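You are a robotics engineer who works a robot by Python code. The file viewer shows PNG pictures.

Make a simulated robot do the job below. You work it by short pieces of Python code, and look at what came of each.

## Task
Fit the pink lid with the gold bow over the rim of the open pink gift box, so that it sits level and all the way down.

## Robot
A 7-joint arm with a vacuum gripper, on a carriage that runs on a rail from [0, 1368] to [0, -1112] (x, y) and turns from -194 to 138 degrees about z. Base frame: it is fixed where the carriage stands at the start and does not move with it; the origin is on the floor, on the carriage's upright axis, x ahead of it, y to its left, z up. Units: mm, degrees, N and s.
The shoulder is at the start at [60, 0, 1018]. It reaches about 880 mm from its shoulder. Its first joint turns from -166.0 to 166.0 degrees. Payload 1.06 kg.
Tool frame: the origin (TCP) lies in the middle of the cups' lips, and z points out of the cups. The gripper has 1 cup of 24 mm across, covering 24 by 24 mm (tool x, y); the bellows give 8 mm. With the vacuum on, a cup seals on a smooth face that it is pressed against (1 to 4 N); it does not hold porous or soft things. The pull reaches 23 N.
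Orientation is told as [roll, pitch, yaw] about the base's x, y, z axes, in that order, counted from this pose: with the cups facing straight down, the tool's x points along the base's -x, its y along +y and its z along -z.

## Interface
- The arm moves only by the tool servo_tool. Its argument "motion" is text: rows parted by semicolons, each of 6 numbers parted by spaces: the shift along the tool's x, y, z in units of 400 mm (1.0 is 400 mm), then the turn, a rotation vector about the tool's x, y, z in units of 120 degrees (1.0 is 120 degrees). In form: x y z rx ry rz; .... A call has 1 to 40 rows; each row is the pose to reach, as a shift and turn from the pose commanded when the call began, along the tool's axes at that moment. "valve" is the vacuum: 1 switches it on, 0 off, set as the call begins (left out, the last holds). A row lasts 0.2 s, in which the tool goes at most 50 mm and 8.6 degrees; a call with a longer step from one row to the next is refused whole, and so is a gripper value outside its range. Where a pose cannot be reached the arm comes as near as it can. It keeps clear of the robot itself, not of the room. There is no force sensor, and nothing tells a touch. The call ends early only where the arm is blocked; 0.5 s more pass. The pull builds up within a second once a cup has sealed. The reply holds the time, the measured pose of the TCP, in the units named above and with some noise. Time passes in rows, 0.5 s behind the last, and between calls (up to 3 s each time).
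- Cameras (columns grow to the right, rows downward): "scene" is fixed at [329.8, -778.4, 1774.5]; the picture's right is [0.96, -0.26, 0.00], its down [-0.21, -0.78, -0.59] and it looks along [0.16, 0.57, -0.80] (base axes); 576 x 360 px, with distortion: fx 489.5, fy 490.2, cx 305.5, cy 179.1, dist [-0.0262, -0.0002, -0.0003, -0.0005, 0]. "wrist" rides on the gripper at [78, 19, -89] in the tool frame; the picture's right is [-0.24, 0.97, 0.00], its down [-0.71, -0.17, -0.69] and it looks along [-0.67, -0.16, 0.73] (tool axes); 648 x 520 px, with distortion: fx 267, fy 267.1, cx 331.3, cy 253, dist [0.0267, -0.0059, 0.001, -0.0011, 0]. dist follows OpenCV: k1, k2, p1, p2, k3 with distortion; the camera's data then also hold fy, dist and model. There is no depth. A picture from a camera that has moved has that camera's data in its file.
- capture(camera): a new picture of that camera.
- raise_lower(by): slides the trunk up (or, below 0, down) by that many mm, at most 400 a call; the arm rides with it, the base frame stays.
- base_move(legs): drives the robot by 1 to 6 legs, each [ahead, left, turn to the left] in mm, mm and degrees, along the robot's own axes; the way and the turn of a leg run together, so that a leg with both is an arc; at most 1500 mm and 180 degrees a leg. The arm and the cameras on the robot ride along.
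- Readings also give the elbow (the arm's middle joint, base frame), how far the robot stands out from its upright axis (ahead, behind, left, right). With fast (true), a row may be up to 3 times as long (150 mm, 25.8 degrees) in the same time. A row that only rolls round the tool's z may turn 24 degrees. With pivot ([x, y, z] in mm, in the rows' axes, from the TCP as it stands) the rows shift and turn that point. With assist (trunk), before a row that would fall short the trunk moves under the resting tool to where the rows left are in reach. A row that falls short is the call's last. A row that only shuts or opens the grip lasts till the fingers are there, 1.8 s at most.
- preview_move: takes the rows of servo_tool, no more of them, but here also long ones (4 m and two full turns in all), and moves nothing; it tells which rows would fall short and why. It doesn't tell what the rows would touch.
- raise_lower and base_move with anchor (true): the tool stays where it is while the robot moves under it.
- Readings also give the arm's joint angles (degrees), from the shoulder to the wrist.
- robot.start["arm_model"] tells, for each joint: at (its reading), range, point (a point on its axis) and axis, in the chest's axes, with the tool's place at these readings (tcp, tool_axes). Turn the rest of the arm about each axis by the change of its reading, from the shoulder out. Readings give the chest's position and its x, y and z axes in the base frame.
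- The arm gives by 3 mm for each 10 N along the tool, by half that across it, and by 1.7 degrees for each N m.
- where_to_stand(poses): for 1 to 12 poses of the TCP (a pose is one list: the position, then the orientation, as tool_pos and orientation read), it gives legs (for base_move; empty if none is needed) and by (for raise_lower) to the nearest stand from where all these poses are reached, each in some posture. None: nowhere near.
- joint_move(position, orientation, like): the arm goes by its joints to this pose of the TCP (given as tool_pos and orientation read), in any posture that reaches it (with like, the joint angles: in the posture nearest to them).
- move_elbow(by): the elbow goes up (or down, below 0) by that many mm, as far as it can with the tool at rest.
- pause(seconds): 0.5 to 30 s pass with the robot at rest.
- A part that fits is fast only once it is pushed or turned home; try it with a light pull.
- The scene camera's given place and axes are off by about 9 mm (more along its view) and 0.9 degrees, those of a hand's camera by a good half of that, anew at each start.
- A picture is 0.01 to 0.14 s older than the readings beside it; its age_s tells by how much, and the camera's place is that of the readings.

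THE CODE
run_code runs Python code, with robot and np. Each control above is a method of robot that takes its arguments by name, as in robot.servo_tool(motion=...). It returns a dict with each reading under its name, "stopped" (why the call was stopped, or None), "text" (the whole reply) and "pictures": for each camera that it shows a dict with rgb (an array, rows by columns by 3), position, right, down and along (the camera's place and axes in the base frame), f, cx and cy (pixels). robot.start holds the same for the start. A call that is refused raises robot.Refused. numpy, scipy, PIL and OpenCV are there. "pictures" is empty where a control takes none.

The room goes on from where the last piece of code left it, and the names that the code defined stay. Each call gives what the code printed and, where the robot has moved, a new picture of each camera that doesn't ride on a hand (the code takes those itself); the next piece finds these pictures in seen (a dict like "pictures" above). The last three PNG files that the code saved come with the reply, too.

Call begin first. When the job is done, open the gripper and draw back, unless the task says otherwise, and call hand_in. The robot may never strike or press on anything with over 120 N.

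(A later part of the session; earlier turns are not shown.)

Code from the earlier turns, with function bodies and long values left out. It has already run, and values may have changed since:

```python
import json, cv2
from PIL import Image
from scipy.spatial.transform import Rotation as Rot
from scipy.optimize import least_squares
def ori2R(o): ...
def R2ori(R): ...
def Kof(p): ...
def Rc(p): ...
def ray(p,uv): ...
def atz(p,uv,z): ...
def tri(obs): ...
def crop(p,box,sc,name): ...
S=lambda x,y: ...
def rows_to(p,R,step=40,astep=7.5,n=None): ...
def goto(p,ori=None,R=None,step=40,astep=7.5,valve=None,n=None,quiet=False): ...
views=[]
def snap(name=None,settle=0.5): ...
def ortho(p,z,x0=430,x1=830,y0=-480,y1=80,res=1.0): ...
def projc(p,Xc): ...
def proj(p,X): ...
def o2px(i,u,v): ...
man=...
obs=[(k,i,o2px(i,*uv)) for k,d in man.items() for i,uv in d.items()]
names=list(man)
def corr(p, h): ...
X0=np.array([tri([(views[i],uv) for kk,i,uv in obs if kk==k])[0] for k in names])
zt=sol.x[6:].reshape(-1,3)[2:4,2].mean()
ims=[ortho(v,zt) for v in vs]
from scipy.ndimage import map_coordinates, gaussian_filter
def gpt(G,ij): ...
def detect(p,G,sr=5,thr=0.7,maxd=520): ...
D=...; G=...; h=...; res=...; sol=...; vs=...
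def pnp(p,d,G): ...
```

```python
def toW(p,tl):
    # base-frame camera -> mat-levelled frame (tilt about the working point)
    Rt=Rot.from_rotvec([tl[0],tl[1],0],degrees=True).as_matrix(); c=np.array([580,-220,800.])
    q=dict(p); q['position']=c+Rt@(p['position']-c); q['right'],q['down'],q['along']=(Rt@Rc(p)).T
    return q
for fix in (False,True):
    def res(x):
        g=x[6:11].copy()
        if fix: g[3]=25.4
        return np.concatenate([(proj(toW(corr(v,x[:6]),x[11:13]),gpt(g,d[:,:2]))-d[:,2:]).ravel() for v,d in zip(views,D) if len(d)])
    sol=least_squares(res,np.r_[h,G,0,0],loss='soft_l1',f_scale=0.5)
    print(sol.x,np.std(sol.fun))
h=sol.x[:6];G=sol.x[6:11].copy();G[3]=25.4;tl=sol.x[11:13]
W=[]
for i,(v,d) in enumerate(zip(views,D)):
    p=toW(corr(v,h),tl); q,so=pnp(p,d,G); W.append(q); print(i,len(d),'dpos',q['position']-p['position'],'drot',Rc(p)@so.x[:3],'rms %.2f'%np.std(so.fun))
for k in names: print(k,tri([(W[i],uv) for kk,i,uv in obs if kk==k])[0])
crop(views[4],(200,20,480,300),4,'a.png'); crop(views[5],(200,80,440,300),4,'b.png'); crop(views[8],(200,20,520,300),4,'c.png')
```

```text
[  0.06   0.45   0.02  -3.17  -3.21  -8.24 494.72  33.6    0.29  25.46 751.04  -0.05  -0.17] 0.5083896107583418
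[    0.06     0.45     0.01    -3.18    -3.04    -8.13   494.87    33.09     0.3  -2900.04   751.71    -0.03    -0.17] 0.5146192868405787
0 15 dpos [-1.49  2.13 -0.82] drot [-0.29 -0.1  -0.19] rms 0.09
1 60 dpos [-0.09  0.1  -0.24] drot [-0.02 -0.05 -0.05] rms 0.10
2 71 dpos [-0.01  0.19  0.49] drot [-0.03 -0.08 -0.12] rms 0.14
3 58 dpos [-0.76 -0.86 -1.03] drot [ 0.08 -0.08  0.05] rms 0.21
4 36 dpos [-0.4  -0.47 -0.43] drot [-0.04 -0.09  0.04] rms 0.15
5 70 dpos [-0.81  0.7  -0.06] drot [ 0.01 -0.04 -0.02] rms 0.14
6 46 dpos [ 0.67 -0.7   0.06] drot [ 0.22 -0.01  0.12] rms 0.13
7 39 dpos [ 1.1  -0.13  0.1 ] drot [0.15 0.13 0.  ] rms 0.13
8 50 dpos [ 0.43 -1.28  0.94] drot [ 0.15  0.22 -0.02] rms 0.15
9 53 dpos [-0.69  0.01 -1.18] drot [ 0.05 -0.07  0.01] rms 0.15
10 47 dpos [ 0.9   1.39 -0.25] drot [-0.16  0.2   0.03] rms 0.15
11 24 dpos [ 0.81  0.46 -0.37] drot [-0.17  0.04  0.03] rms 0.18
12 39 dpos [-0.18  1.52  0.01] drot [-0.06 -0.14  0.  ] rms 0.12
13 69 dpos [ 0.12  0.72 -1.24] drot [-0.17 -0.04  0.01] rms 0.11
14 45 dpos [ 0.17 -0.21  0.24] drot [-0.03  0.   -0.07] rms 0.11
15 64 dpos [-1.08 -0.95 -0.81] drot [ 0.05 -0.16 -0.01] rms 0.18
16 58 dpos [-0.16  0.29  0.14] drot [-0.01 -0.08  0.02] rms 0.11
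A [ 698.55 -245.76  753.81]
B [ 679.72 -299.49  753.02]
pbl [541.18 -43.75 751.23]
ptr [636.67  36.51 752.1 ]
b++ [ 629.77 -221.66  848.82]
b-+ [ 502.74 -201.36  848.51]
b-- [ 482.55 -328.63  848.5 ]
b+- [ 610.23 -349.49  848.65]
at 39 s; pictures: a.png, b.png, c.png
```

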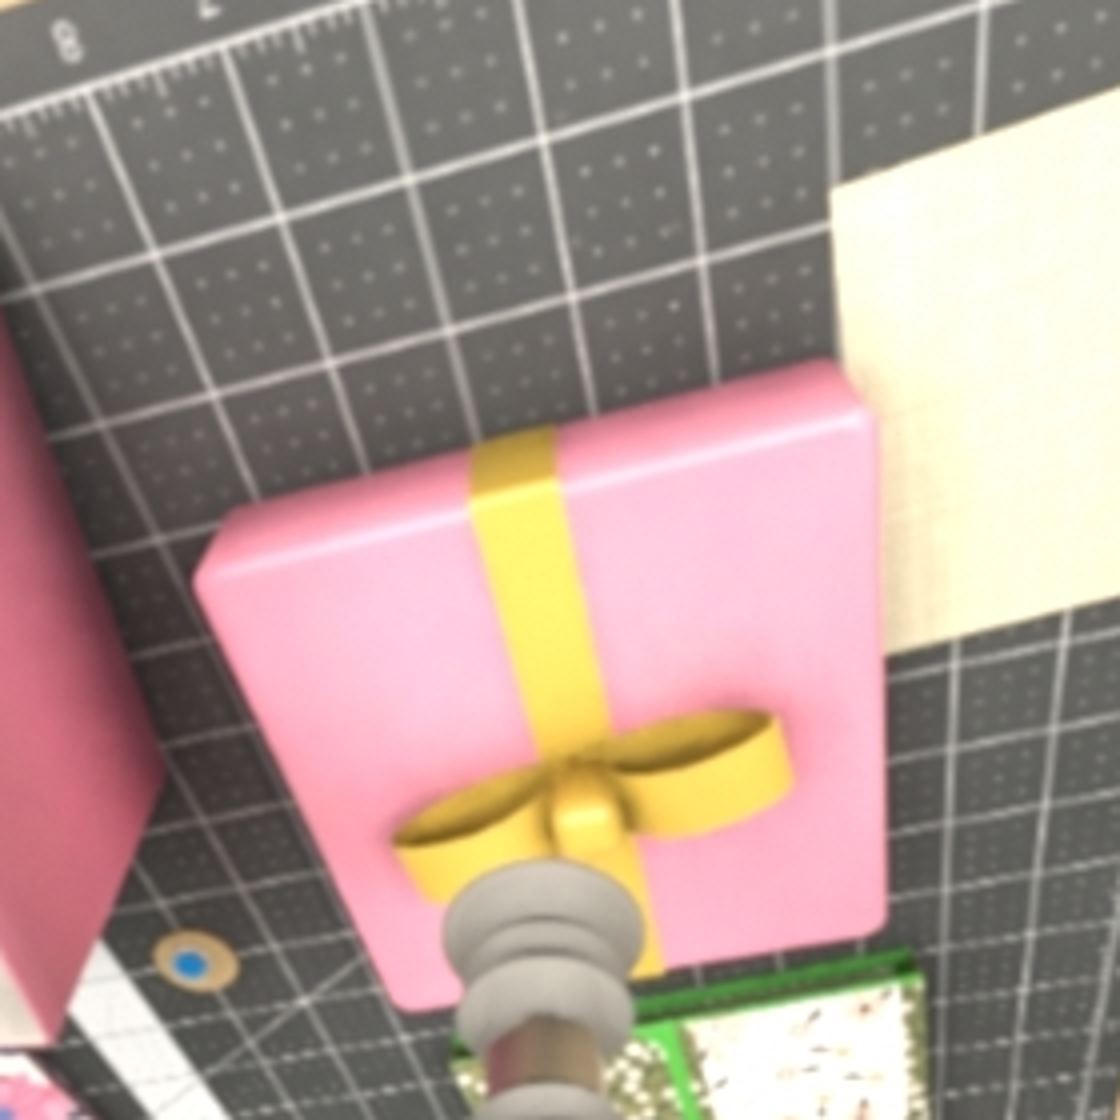

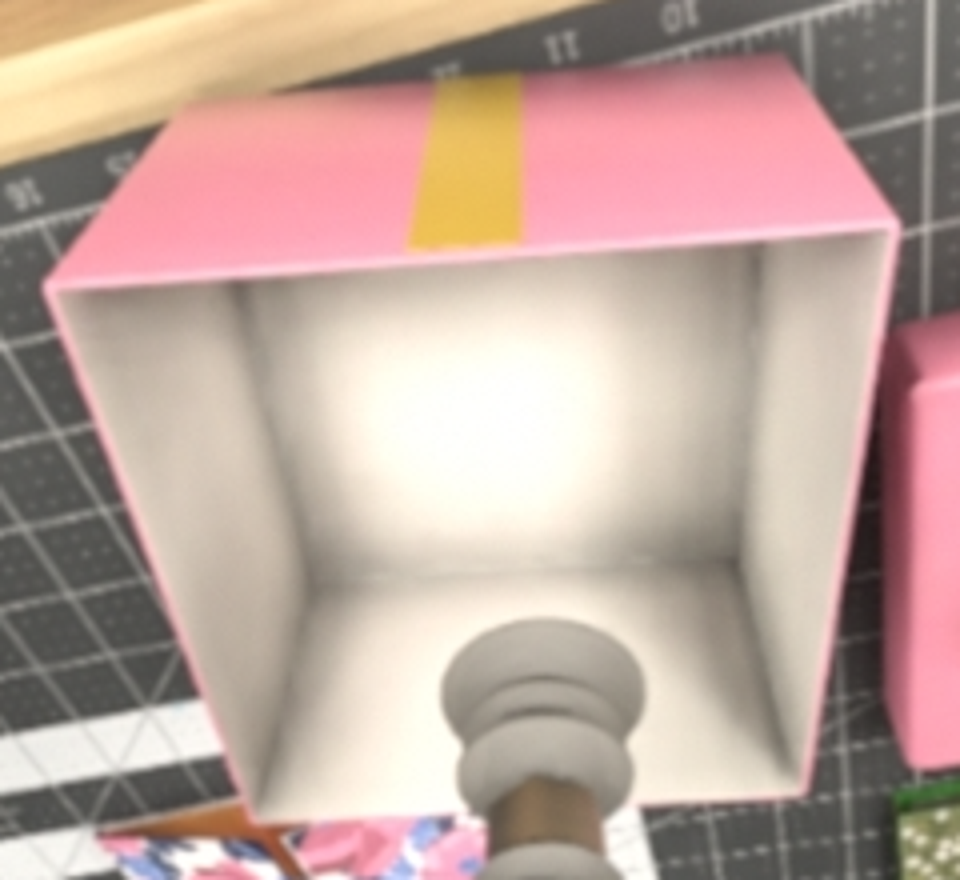

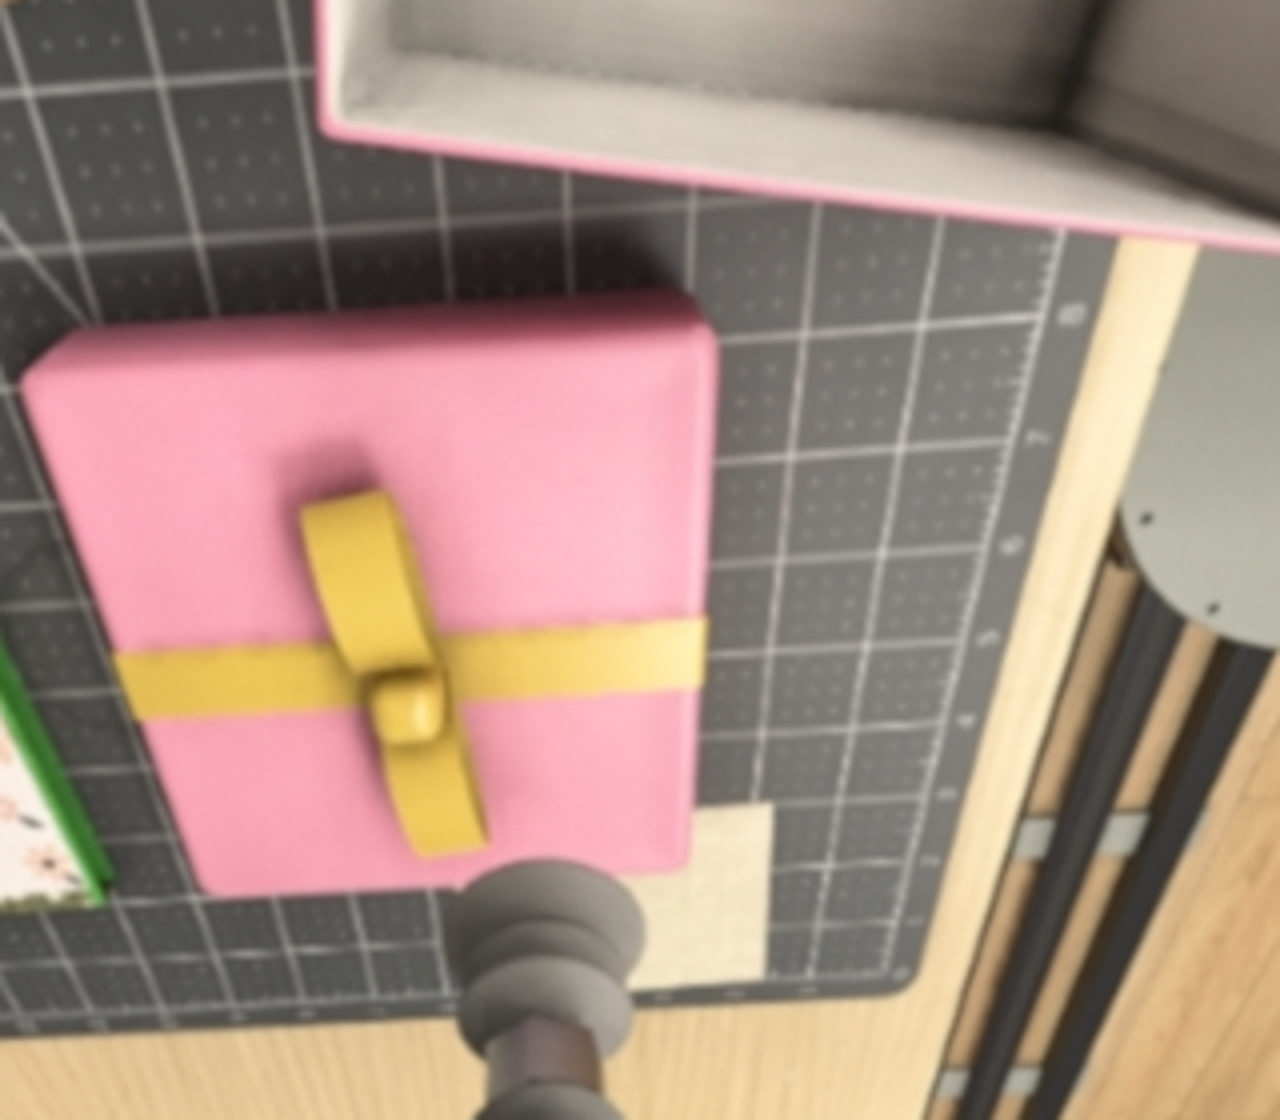

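```python
import itertools
def sil_points(cam,c,R,hs,r,ns=14,lo=0.1):
    # returns list of (edge id, t) for silhouette edges of rounded box centre c, half sizes hs
    o=R.T@(cam['position']-c); out=[]
    hi=np.array(hs)-r
    for ax in range(3):
        a,b=[k for k in range(3) if k!=ax]
        for sa in (-1,1):
            for sb in (-1,1):
                va=sa*o[a]>hs[a]; vb=sb*o[b]>hs[b]
                if va!=vb:
                    n=ns if hs[ax]>30 else 4
                    for t in np.linspace(-1+lo*(1 if hs[ax]>30 else 4),1-lo*(1 if hs[ax]>30 else 4),n): out.append((ax,a,b,sa,sb,t))
    return np.array(out)
def sil_xyz(cam,c,R,hs,r,E):
    o=R.T@(cam['position']-c); hi=np.array(hs)-r; n=len(E); ar=np.arange(n)
    ax,a,b=E[:,0].astype(int),E[:,1].astype(int),E[:,2].astype(int)
    P=np.zeros((n,3)); P[ar,a]=E[:,3]*hi[a]; P[ar,b]=E[:,4]*hi[b]; P[ar,ax]=E[:,5]*hi[ax]
    T=np.zeros((n,3)); T[ar,ax]=1
    N=np.cross(T,P-o); N/=np.linalg.norm(N,axis=1,keepdims=True); N*=np.sign((N*P).sum(1))[:,None]
    P=P+r*N
    return c+P@R.T,T@R.T,N@R.T
gmask=np.zeros((520,648),'u1')
cv2.fillPoly(gmask,[np.array([(305,240),(320,229),(352,229),(367,245),(365,330),(410,350),(435,520),(250,520),(245,380),(285,335),(312,315)])],1)
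def edge_meas(cam,P,T,N,sr=4,mode='dark'):
    g=cam['rgb'].astype('f4'); U=proj(cam,P); Ut=proj(cam,P+T)-U; Ut/=np.linalg.norm(Ut,axis=1,keepdims=True)
    Un=np.c_[-Ut[:,1],Ut[:,0]]; Un*=np.sign(((proj(cam,P+N)-U)*Un).sum(1))[:,None]
    Z=(P-cam['position'])@Rc(cam)
    ss=np.arange(-sr-3,sr+3.01,0.25); M=np.zeros_like(U); ok=np.zeros(len(U),bool)
    for k in range(len(U)):
        if Z[k,2]<20 or np.hypot(*Z[k,:2])>1.7*Z[k,2]: continue
        pts=U[k]+ss[:,None,None]*Un[k]+np.arange(-2,3)[None,:,None]*Ut[k]
        if pts.min()<1 or pts[...,0].max()>g.shape[1]-2 or pts[...,1].max()>g.shape[0]-2: continue
        if g.shape[0]==520 and gmask[pts[...,1].astype(int),pts[...,0].astype(int)].any(): continue
        pr=np.array([map_coordinates(g[...,ch],[pts[...,1],pts[...,0]],order=1).mean(1) for ch in range(3)]).T
        sig=pr[:,0] if mode=='dark' else pr[:,0]-pr[:,1]
        d=-np.gradient(gaussian_filter(sig,2)); d[:12]=0; d[-12:]=0; m=d.argmax()
        if m<=12 or m>=len(ss)-13: continue
        i_,o_=pr[m-8],pr[m+10]
        if mode=='dark':
            if o_[0]>150 or o_.max()-o_.min()>30 or i_[0]-o_[0]<60: continue
            if pr[m-8:m,0].mean()-pr[m-8:m,1].mean()<15: continue
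        else:
            if (i_[0]-i_[1])-(o_[0]-o_[1])<30: continue
        dm=0.5*(d[m-1]-d[m+1])/(d[m-1]-2*d[m]+d[m+1])
        M[k]=U[k]+(ss[m]+dm*0.25)*Un[k]; ok[k]=True
    return M,Un,ok
def fit_shape(cams,model,x0,srs=(6,3,2.5),mode='dark',prior=None,filt=None):
    x=np.array(x0,float)
    for sr in srs:
        data=[]
        for cam in cams:
            m=model(x); E=sil_points(cam,*m)
            if filt is not None: E=filt(E)
            P,T,N=sil_xyz(cam,*m,E); M,Un,ok=edge_meas(cam,P,T,N,sr,mode); data.append((cam,E[ok],M[ok],Un[ok]))
        def f(x):
            m=model(x); rr=[((proj(cam,sil_xyz(cam,*m,E)[0])-M)*Un).sum(1) for cam,E,M,Un in data if len(E)]
            if prior is not None: rr.append(prior(x))
            return np.concatenate(rr)
        so=least_squares(f,x,loss='cauchy',f_scale=0.3); x=so.x
    cov=np.linalg.pinv(so.jac.T@so.jac)*0.2**2
    return x,np.sqrt(np.diag(cov)),so,data
Rz=lambda a:Rot.from_euler('z',a,degrees=True).as_matrix()
ZT=G[4]
def upright(x): # cx cy yaw a b z0 z1 r
    return np.array([x[0],x[1],(x[5]+x[6])/2]),Rz(x[2]),np.array([x[3]/2,x[4]/2,(x[6]-x[5])/2]),x[7]
xb,sd,so,dat=fit_shape(W,upright,[556.3,-275.3,-9.1,130,130,ZT,848.6,0.3],prior=lambda x:np.array([(x[7]-0.3)*3]))
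print('box',xb,sd,len(so.fun),np.median(abs(so.fun)))
print(tri([(W[4],(200+198/4-.5,20+580/4-.5)),(W[8],(200+716/4-.5,20+335/4-.5))]))
print(tri([(W[4],(200+884/4-.5,20+928/4-.5)),(W[8],(200+207/4-.5,20+895/4-.5))]))
```

```text
box [ 555.7  -275.1    -9.22  131.09  131.34  752.7   849.98    2.27] [0.02 0.02 0.02 0.06 0.05 0.28 0.05 0.09] 580 0.14572822453096732
(array([ 571.04, -178.61,  781.89]), [np.float64(0.9), np.float64(0.9)])
(array([707.44, -41.34, 779.24]), [np.float64(0.1), np.float64(0.1)])
at 39 s; pictures: none, as the robot has not moved
```

```python
xl,sd,so,datl=fit_shape(W,upright,[639.5,-110,0,138,138,ZT,782,3])
print('lid',xl,sd,len(so.fun),np.median(abs(so.fun)))
def overlay(cam,ms,name,sc=2,box=None,dat=None):
    im=cv2.resize(cam['rgb'],None,fx=sc,fy=sc,interpolation=cv2.INTER_CUBIC)
    for m in ms:
        E=sil_points(cam,*m,ns=30,lo=0.02); U=proj(cam,sil_xyz(cam,*m,E)[0])
        for u in U:
            if abs(u).max()<3000: cv2.circle(im,(int((u[0]+.5)*sc*16-8),int((u[1]+.5)*sc*16-8)),20,(0,255,255),-1,cv2.LINE_AA,4)
    if box: im=im[box[1]*sc:box[3]*sc,box[0]*sc:box[2]*sc]
    Image.fromarray(im).save(name)
overlay(W[1],[upright(xl),upright(xb)],'a.png',3,(100,20,520,260))
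for cam,E,M,Un in dat:
    if len(E): print(len(E),np.median(((proj(cam,sil_xyz(cam,*upright(xb),E)[0])-M)*Un).sum(1)).round(2),end='; ')
Image.fromarray(ortho(W[4],xl[6],560,720,-190,-30,0.2)).save('b.png')
Image.fromarray(ortho(W[10],xl[6],560,720,-190,-30,0.2)).save('c.png')
```

```text
lid [ 638.69 -110.76    0.25  139.43  139.76  748.02  784.19    5.95] [0.03 0.02 0.02 0.08 0.06 0.14 0.11 0.19] 715 0.1327212646258472
46 -0.41; 60 -0.06; 28 -0.1; 14 -0.25; 23 0.12; 57 -0.04; 35 -0.2; 32 0.11; 12 0.48; 43 -0.06; 3 -0.59; 23 0.03; 21 0.16; 52 0.02; 48 0.11; 31 -0.04; 51 0.01;
at 39 s; pictures: a.png, b.png, c.png
```

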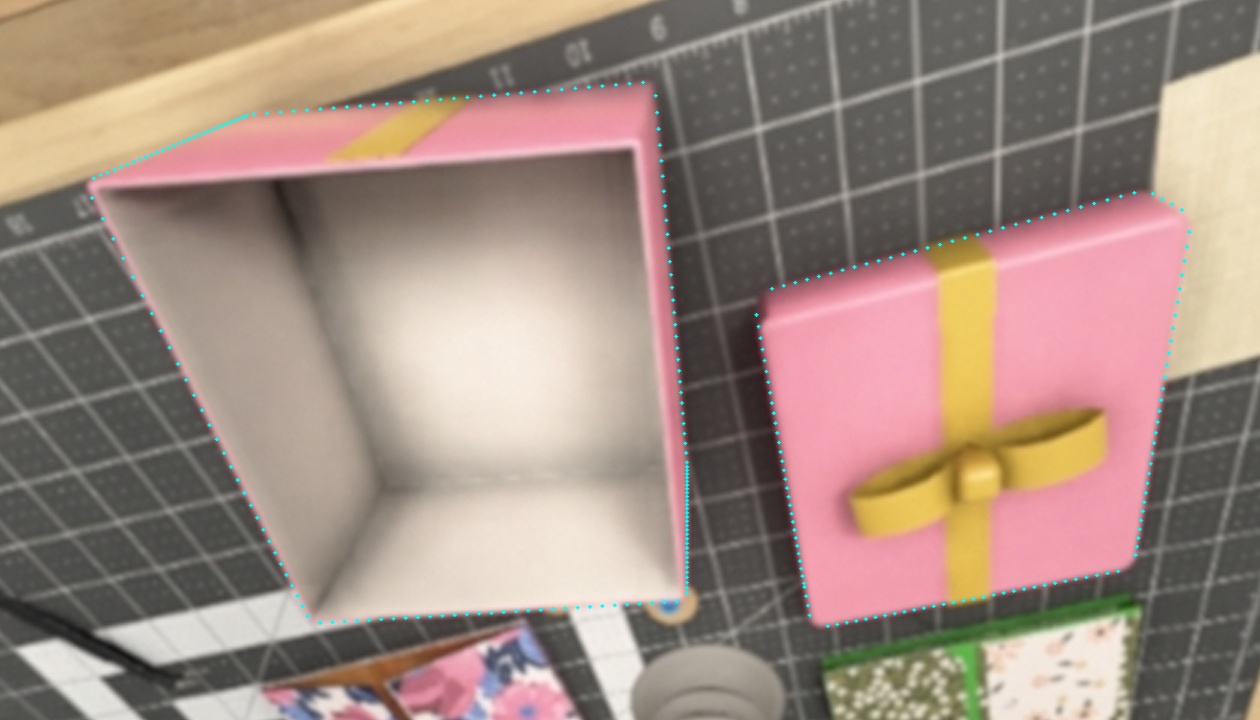

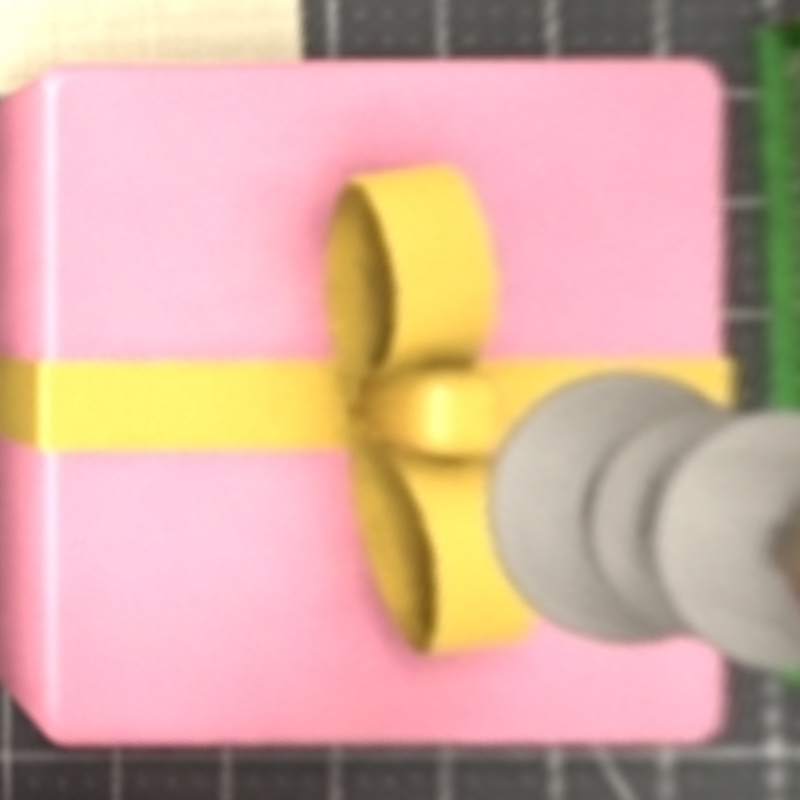

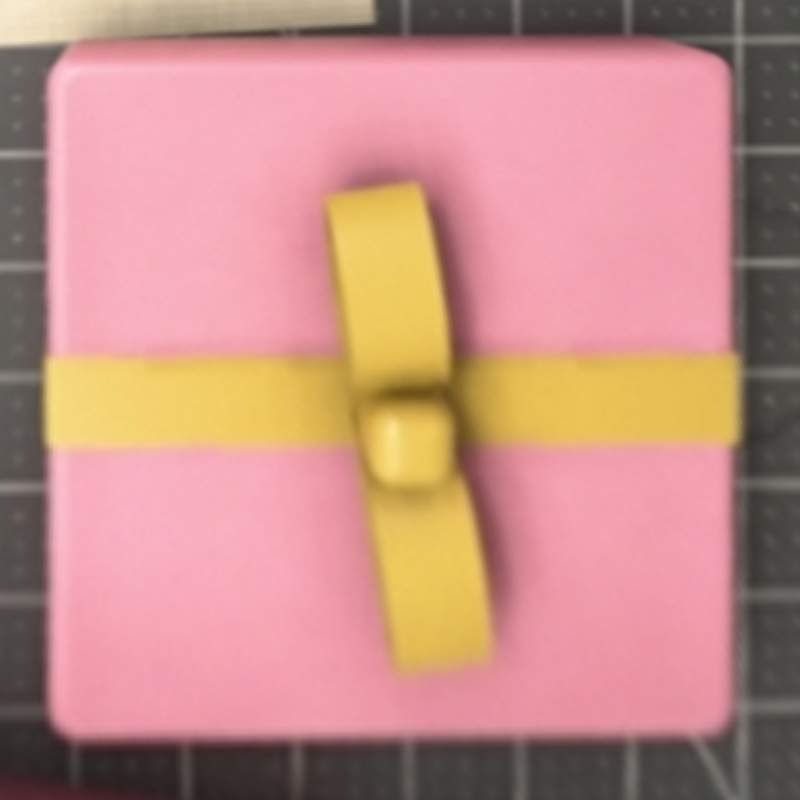

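```python
def locate(v,verbose=True):
    p=toW(corr(v,h),tl)
    d=detect(p,G,sr=4,thr=0.8)
    if len(d)>=10:
        q,so=pnp(p,d,G); d=detect(q,G,sr=2.5,thr=0.8); q,so=pnp(p,d,G); rms=np.std(so.fun)
    else: q=p; rms=-1
    p0=corr(v,h); Rw=Rc(q)@Rc(p0).T
    q['T']=q['position']+Rw@(v['tp']-p0['position']); q['TR']=Rw@ori2R(v['to']); q['n']=len(d)
    if verbose: print('grid n',len(d),'rms %.2f'%rms,'tool(mat)',q['T'],R2ori(q['TR']),'read',v['tp'],v['to'])
    return q
gp=np.array([xl[0]-26,xl[1]-24.5])
goto([*gp,900],[0,0,0])
goto([*gp,820],step=25); q=locate(snap())
goto([*gp,795],step=12); q=locate(snap())
def drawcup(q,name,zs=(None,),sc=4,box=(220,130,460,330)):
    im=cv2.resize(q['rgb'],None,fx=sc,fy=sc,interpolation=cv2.INTER_CUBIC)
    a=np.linspace(0,2*np.pi,40)
    for z in zs:
        P=q['T']+np.c_[12*np.cos(a),12*np.sin(a),0*a]@q['TR'].T
        if z is not None: P[:,2]=z
        for u in proj(q,P): cv2.circle(im,(int((u[0]+.5)*sc*16-8),int((u[1]+.5)*sc*16-8)),20,(0,255,255) if z is None else (0,0,255),-1,cv2.LINE_AA,4)
    Image.fromarray(im[box[1]*sc:box[3]*sc,box[0]*sc:box[2]*sc]).save(name)
drawcup(q,'a.png',(None,xl[6])); overlay(q,[upright(xl),upright(xb)],'b.png')
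```

```text
cmd [ 612.69 -135.26  900.  ] [0. 0. 0.] meas [611.6, -134.2, 899.9] [0.1, 0.2, -0.1] J [11.5, 42.0, -3.4, 78.0, 2.6, 60.3, -15.4]
cmd [ 612.69 -135.26  820.  ] [0. 0. 0.] meas [612.5, -134.7, 820.0] [0.2, 0.1, -0.1] J [11.8, 49.2, -3.0, 79.7, 3.0, 51.3, -15.7]
grid n 38 rms 0.13 tool(mat) [ 611.52 -133.7   819.28] [ 0.16 -0.2  -0.1 ] read [ 611.8 -134.7  819.7] [ 0.2  0.1 -0.1]
cmd [ 612.69 -135.26  795.  ] [0. 0. 0.] meas [611.7, -136.1, 795.6] [0.2, 0.1, -0.1] J [12.0, 51.8, -2.9, 79.4, 3.1, 49.0, -15.8]
grid n 34 rms 0.16 tool(mat) [ 611.51 -134.66  795.77] [ 0.14 -0.12 -0.03] read [ 611.6 -135.8  795.5] [0.2 0.1 0. ]
at 43 s; pictures: scene, a.png, b.png
```

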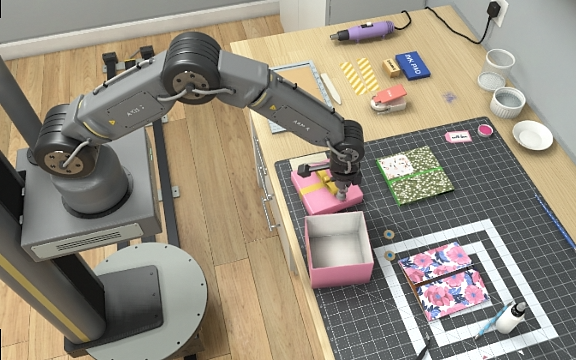

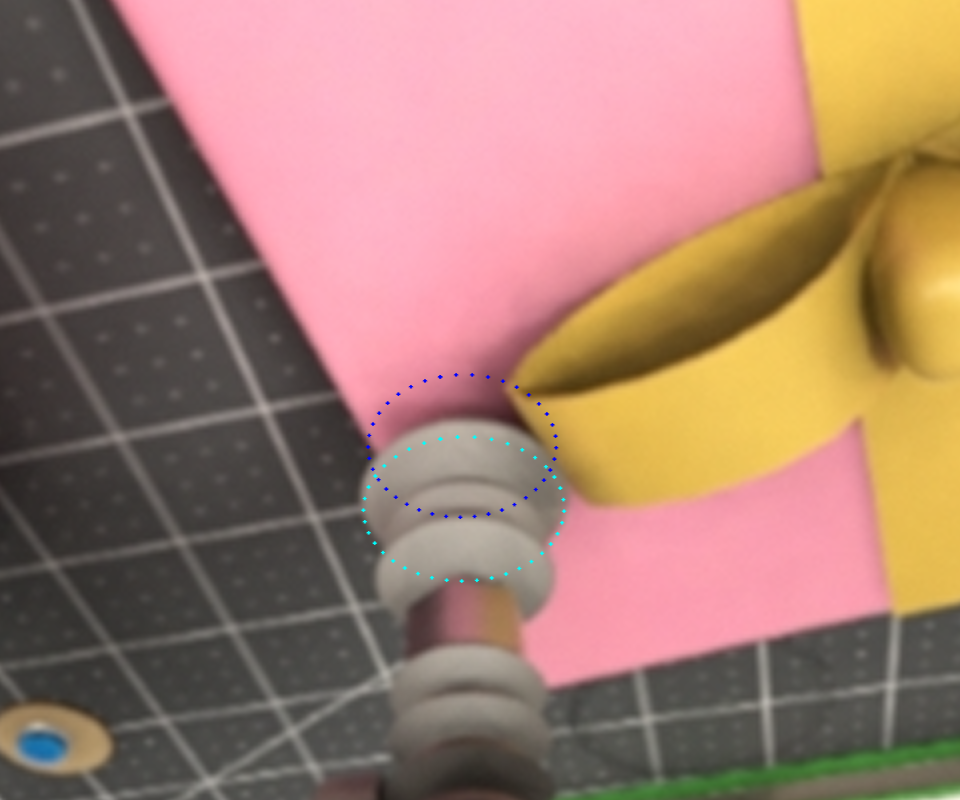

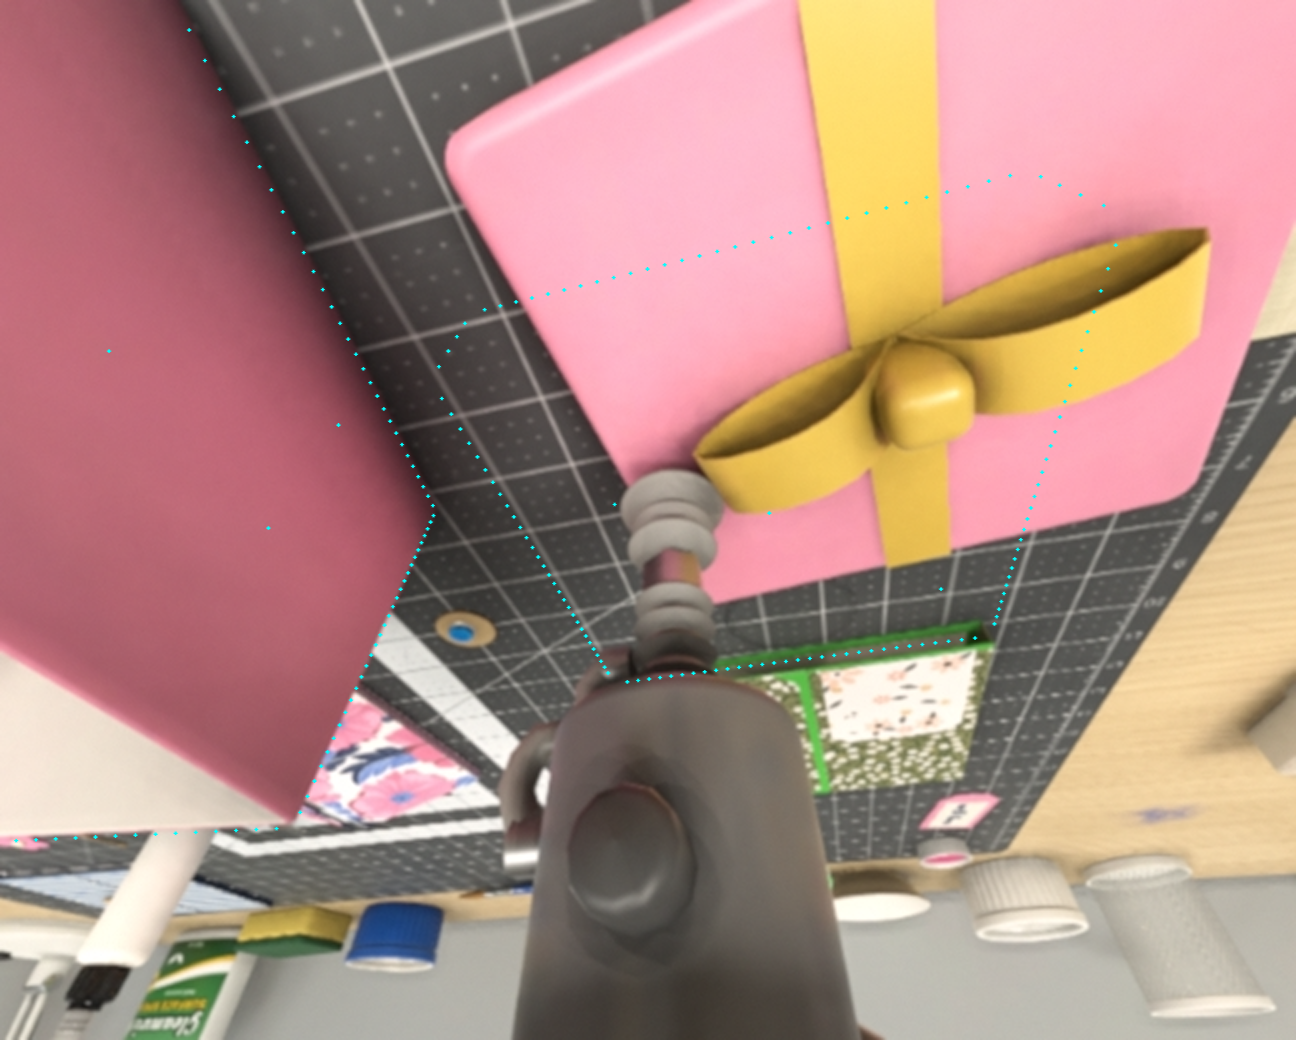

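```python
q1=locate(views[-2]); overlay(q1,[upright(xl),upright(xb)],'a.png')
Image.fromarray(seen['scene']['rgb']).crop((270,130,450,310)).resize((1080,1080),Image.LANCZOS).save('b.png')
Image.fromarray(np.hstack([ortho(q1,xl[6],480,740,-220,0,0.4),ortho(q,xl[6],480,740,-220,0,0.4)])).save('c.png')
```

```text
grid n 38 rms 0.13 tool(mat) [ 611.52 -133.7   819.28] [ 0.16 -0.2  -0.1 ] read [ 611.8 -134.7  819.7] [ 0.2  0.1 -0.1]
at 43 s; pictures: a.png, b.png, c.png
```

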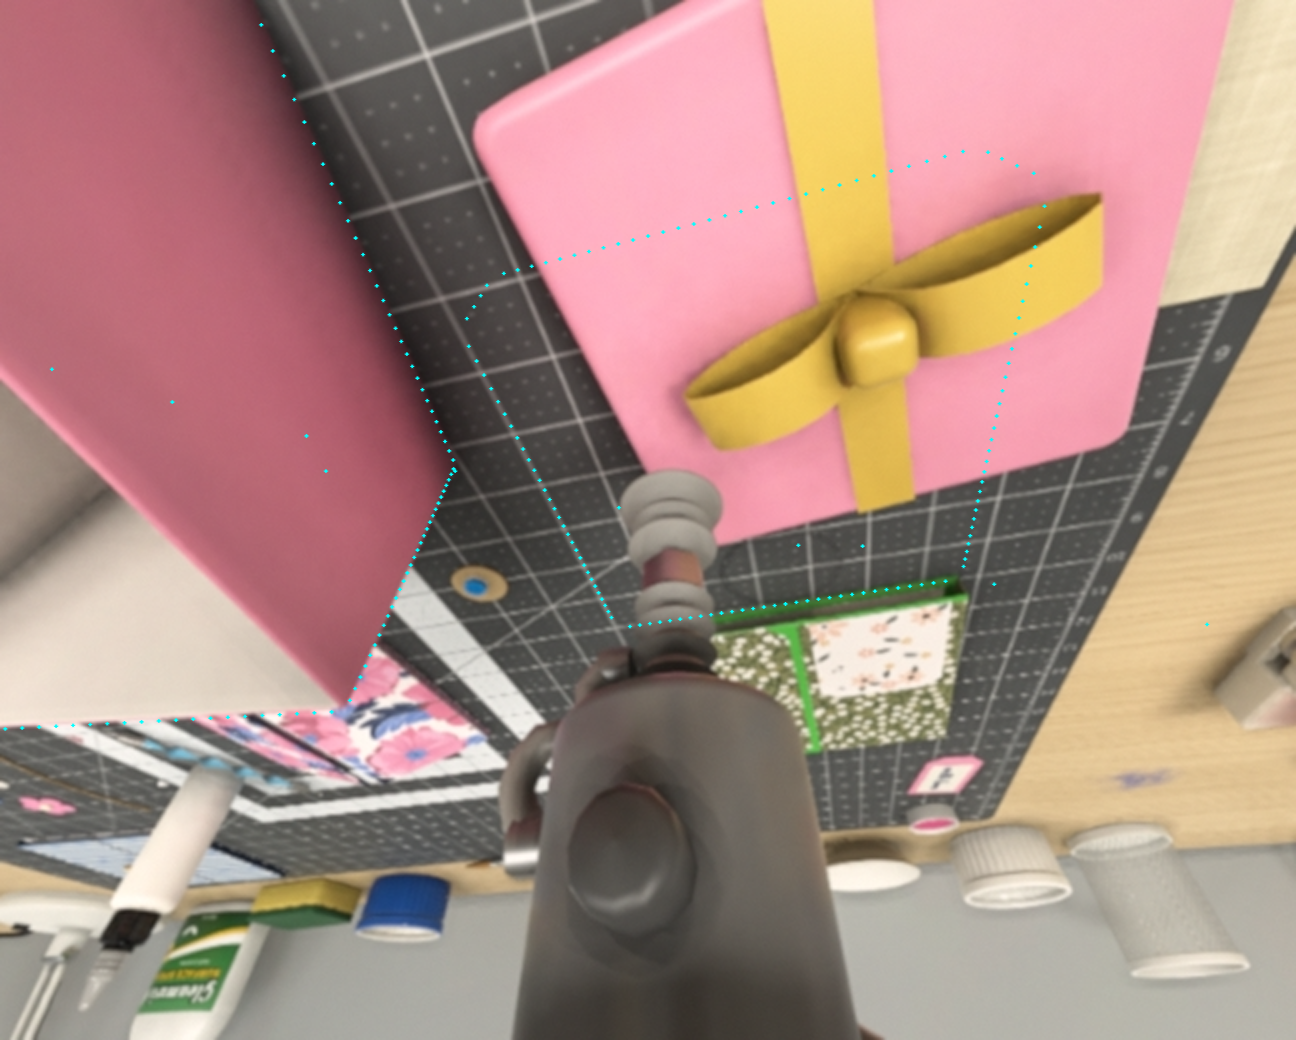

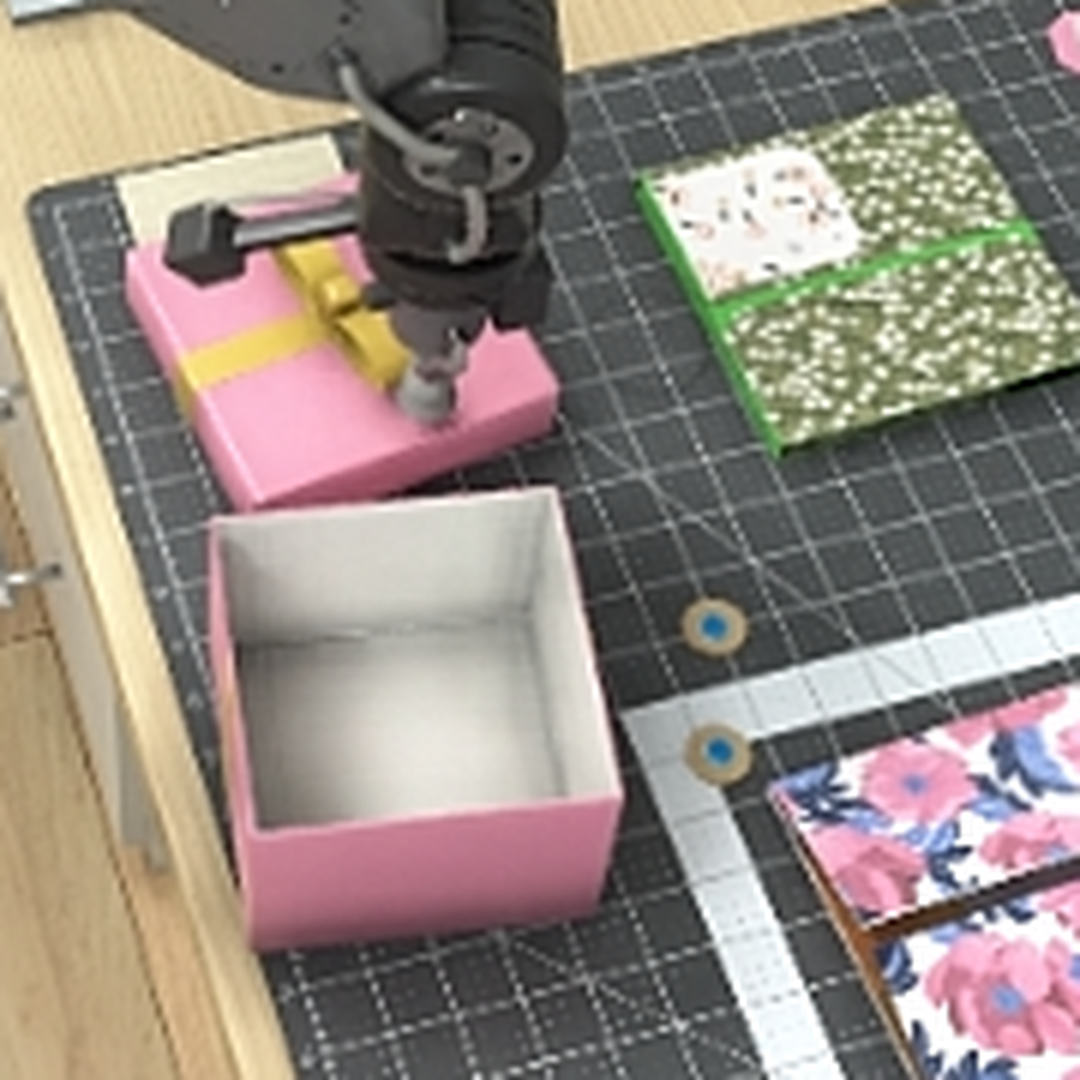

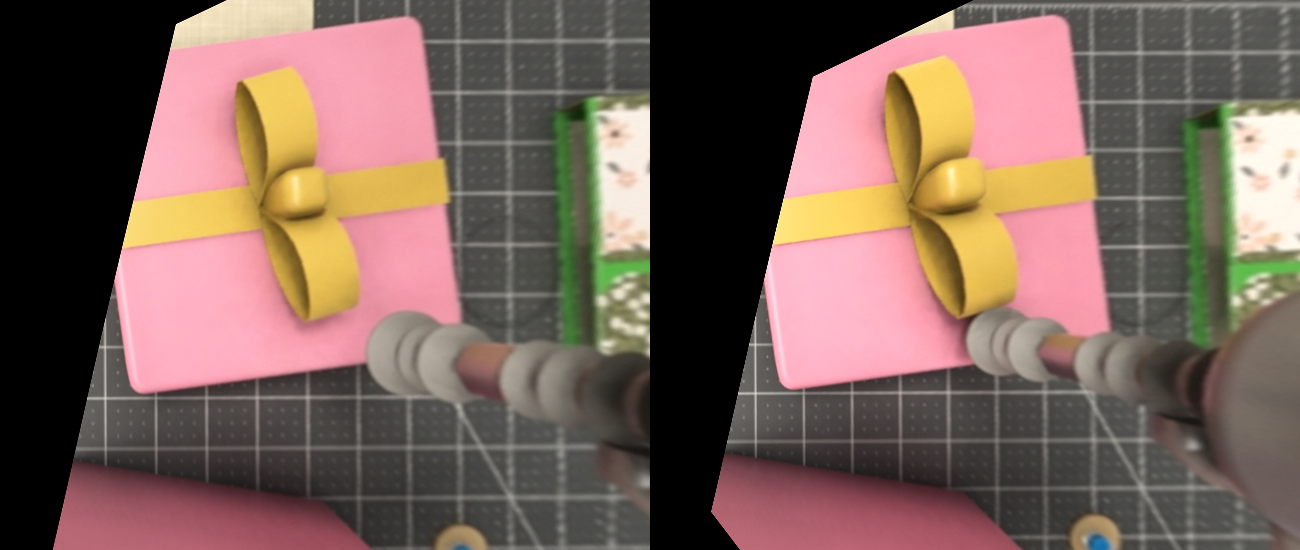

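```python
goto([*gp,880],step=25); A=[locate(snap())]
goto([550,-90,890]); A.append(locate(snap()))
goto([530,-150,920]); A.append(locate(snap()))
goto([560,-100,910],[0,0,-40]); A.append(locate(snap()))
goto([560,-110,910],[0,0,40]); A.append(locate(snap()))
xl0=xl.copy()
pr=lambda x:np.r_[(x[3:5]-xl0[3:5])*3,(x[5]-xl0[5])*3,(x[7]-xl0[7])*3]
xl,sd,so,datl=fit_shape(A,upright,[588,-82,7.5,*xl0[3:]],srs=(12,6,3,2.5),prior=pr)
print('lid',xl,sd,len(so.fun),np.median(abs(so.fun)))
xb2,sd,so,dat=fit_shape(A,upright,xb,prior=lambda x:(x[3:]-xb[3:])*3); print('box',xb2,sd,len(so.fun),np.median(abs(so.fun)))
overlay(A[2],[upright(xl),upright(xb)],'a.png');overlay(A[4],[upright(xl),upright(xb)],'b.png')
```

```text
cmd [ 612.69 -135.26  880.  ] [0. 0. 0.] meas [612.0, -134.3, 880.4] [0.2, 0.1, 0.0] J [11.6, 43.6, -3.1, 78.8, 2.6, 57.9, -15.4]
grid n 51 rms 0.14 tool(mat) [ 610.6  -134.12  879.78] [ 0.14 -0.07  0.06] read [ 611.9 -134.4  880.2] [0.2 0.1 0. ]
cmd [550. -90. 890.] [0. 0. 0.] meas [549.1, -90.3, 889.0] [0.1, 0.0, 0.0] J [8.0, 31.8, -3.0, 97.8, 2.1, 50.4, -11.9]
grid n 44 rms 0.17 tool(mat) [548.16 -92.2  888.98] [ 0.2  -0.17 -0.05] read [549.1 -90.4 889.1] [ 0.2  0.1 -0.1]
cmd [ 530. -150.  920.] [0. 0. 0.] meas [528.3, -151.4, 917.6] [0.2, 0.1, 0.0] J [14.6, 28.4, -4.1, 97.7, 2.5, 54.0, -19.7]
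grid n 43 rms 0.15 tool(mat) [ 527.84 -151.62  916.92] [ 0.21 -0.04 -0.08] read [ 528.4 -151.3  917.5] [ 0.2  0.1 -0.1]
cmd [ 560. -100.  910.] [  0.   0. -40.] meas [559.1, -101.3, 910.7] [-0.1, 0.0, -40.0] J [2.7, 32.2, -11.4, 93.9, 7.3, 54.5, 23.5]
grid n 66 rms 0.14 tool(mat) [560.04 -99.6  911.15] [  0.03  -0.25 -39.95] read [ 559.  -101.3  910.9] [  0.   -0.1 -40. ]
cmd [ 560. -110.  910.] [ 0.  0. 40.] meas [559.9, -110.2, 908.7] [0.1, -0.2, 40.5] J [15.4, 32.0, 3.9, 93.6, -2.2, 54.4, -51.2]
grid n 47 rms 0.10 tool(mat) [ 558.15 -110.31  909.86] [ 0.09 -0.19 40.45] read [ 559.9 -110.3  908.8] [ 0.1 -0.2 40.4]
lid [591.5  -79.48   8.09 139.03 139.79 746.83 784.22   5.98] [0.06 0.03 0.03 0.12 0.06 0.2  0.14 0.07] 224 0.16245204990194645
box [ 555.73 -275.09   -9.17  131.08  131.34  752.68  849.79    2.27] [0.05 0.06 0.05 0.06 0.06 0.07 0.07 0.06] 134 0.11757408067858047
at 52 s; pictures: scene, a.png, b.png
```

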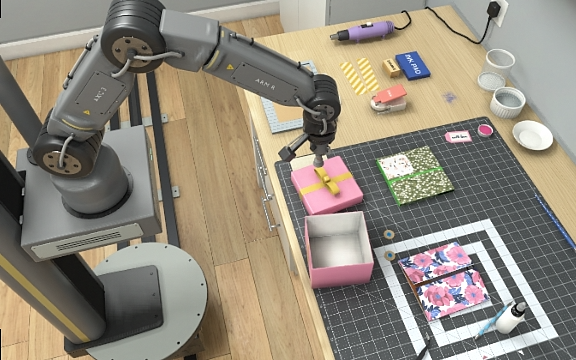

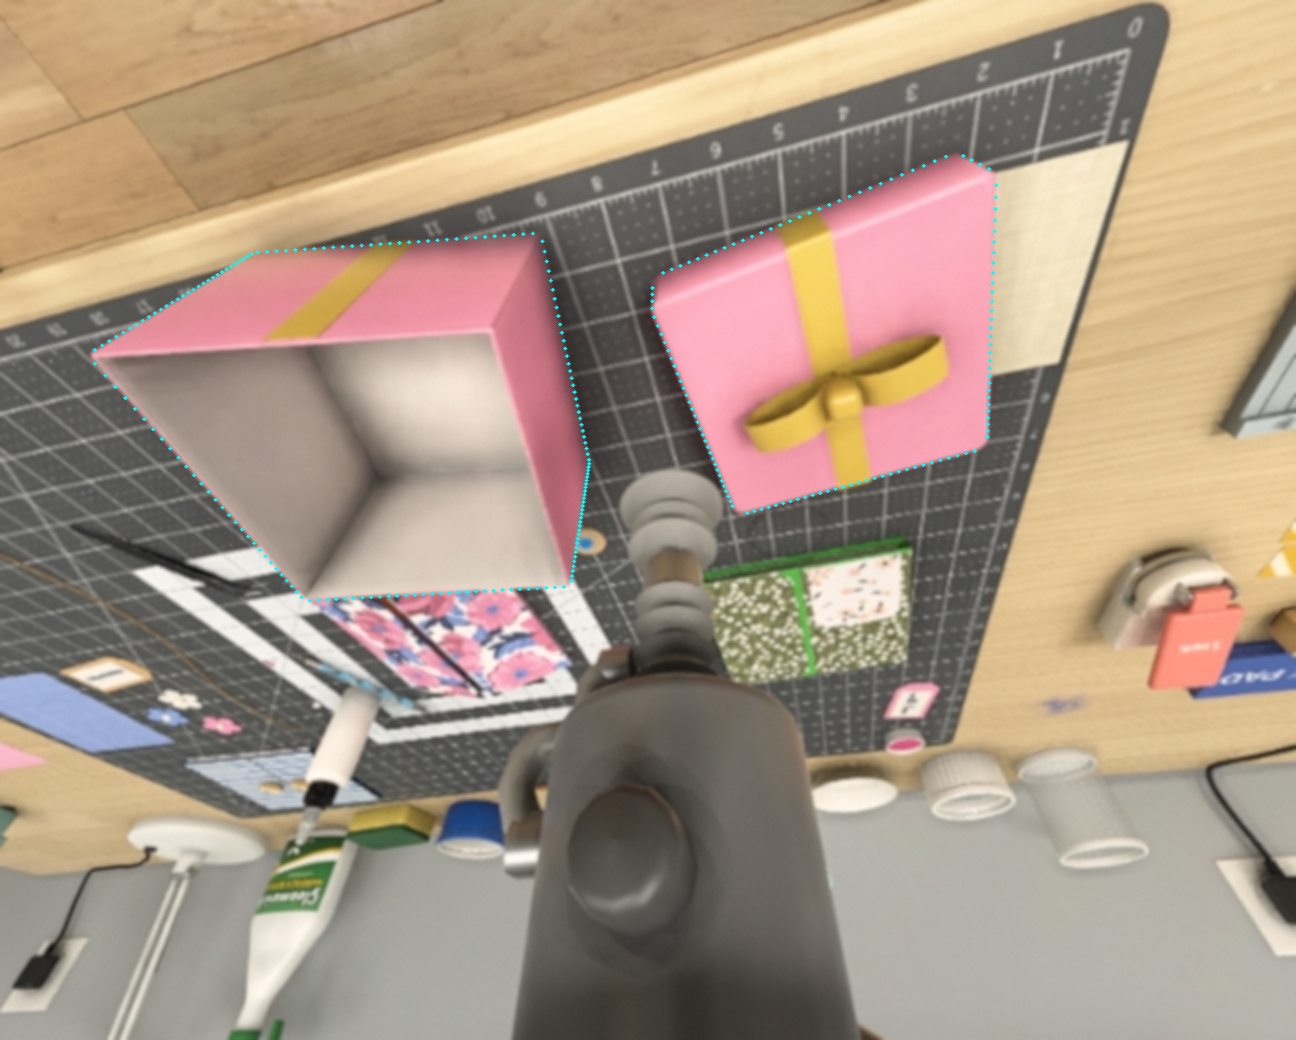

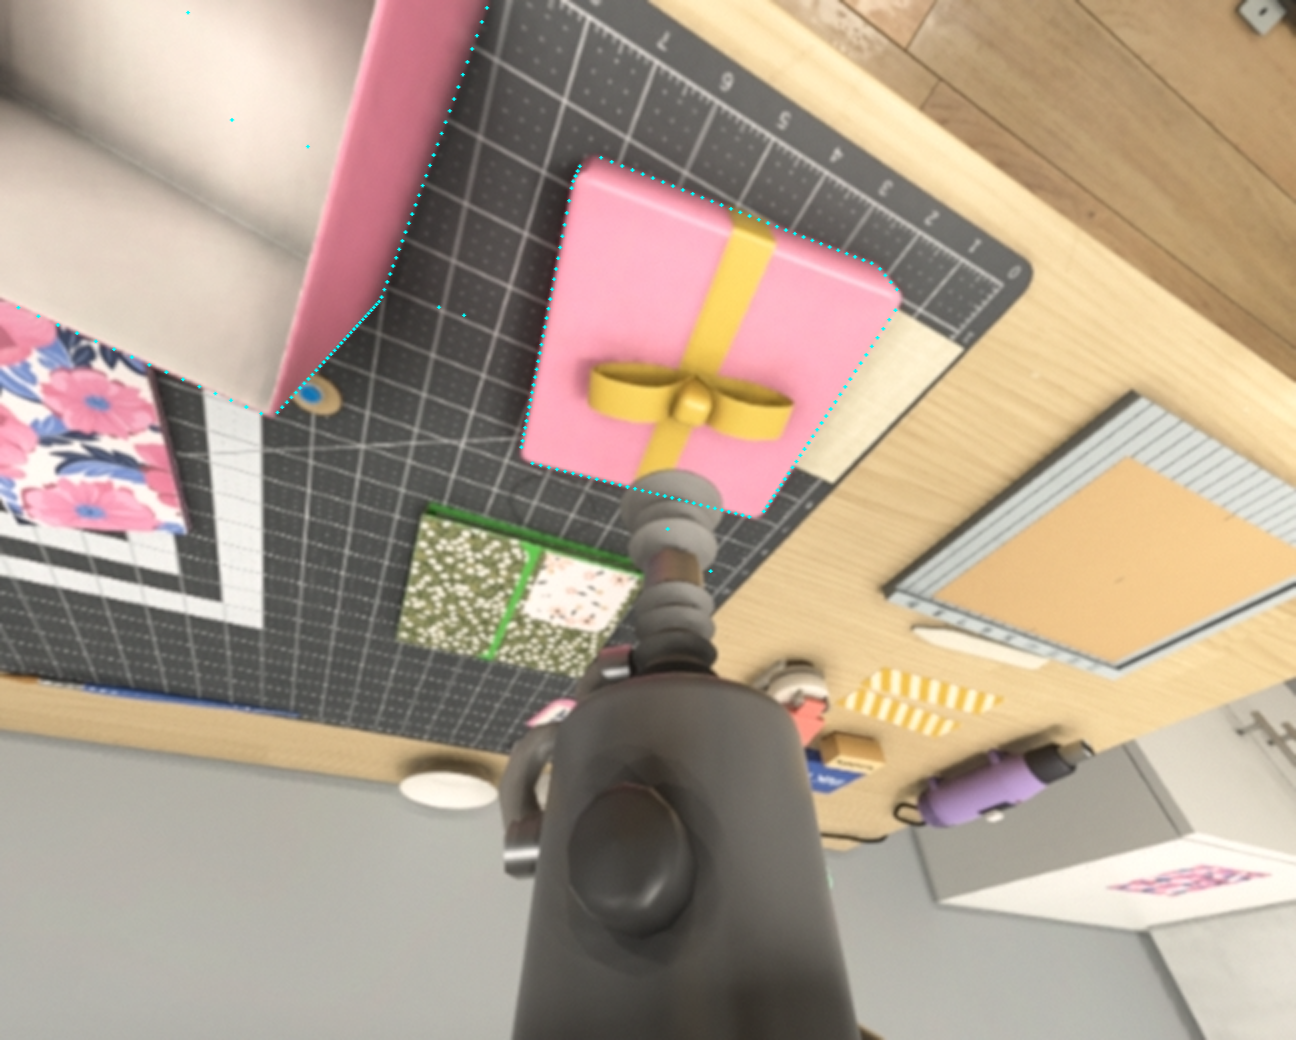

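```python
gp=xl[:2]+(Rz(xl[2])@[-27,-25,0])[:2]
goto([*gp,880],[0,0,8.1])
goto([*gp,825],step=20); q=locate(snap())
drawcup(q,'a.png',(None,xl[6]),box=(220,80,480,330)); overlay(q,[upright(xl),upright(xb)],'b.png')
```

```text
cmd [ 568.28 -108.03  880.  ] [0.  0.  8.1] meas [568.4, -107.9, 879.9] [0.2, -0.1, 8.1] J [9.8, 35.8, -3.1, 92.7, 2.5, 51.5, -21.9]
cmd [ 568.28 -108.03  825.  ] [0.  0.  8.1] meas [568.7, -108.5, 823.6] [0.2, -0.1, 8.2] J [10.0, 41.5, -2.7, 93.7, 2.7, 44.9, -22.2]
grid n 41 rms 0.17 tool(mat) [ 567.72 -107.96  823.08] [ 0.16 -0.39  8.27] read [ 568.6 -108.5  823.9] [ 0.2 -0.1  8.2]
at 55 s; pictures: scene, a.png, b.png
```

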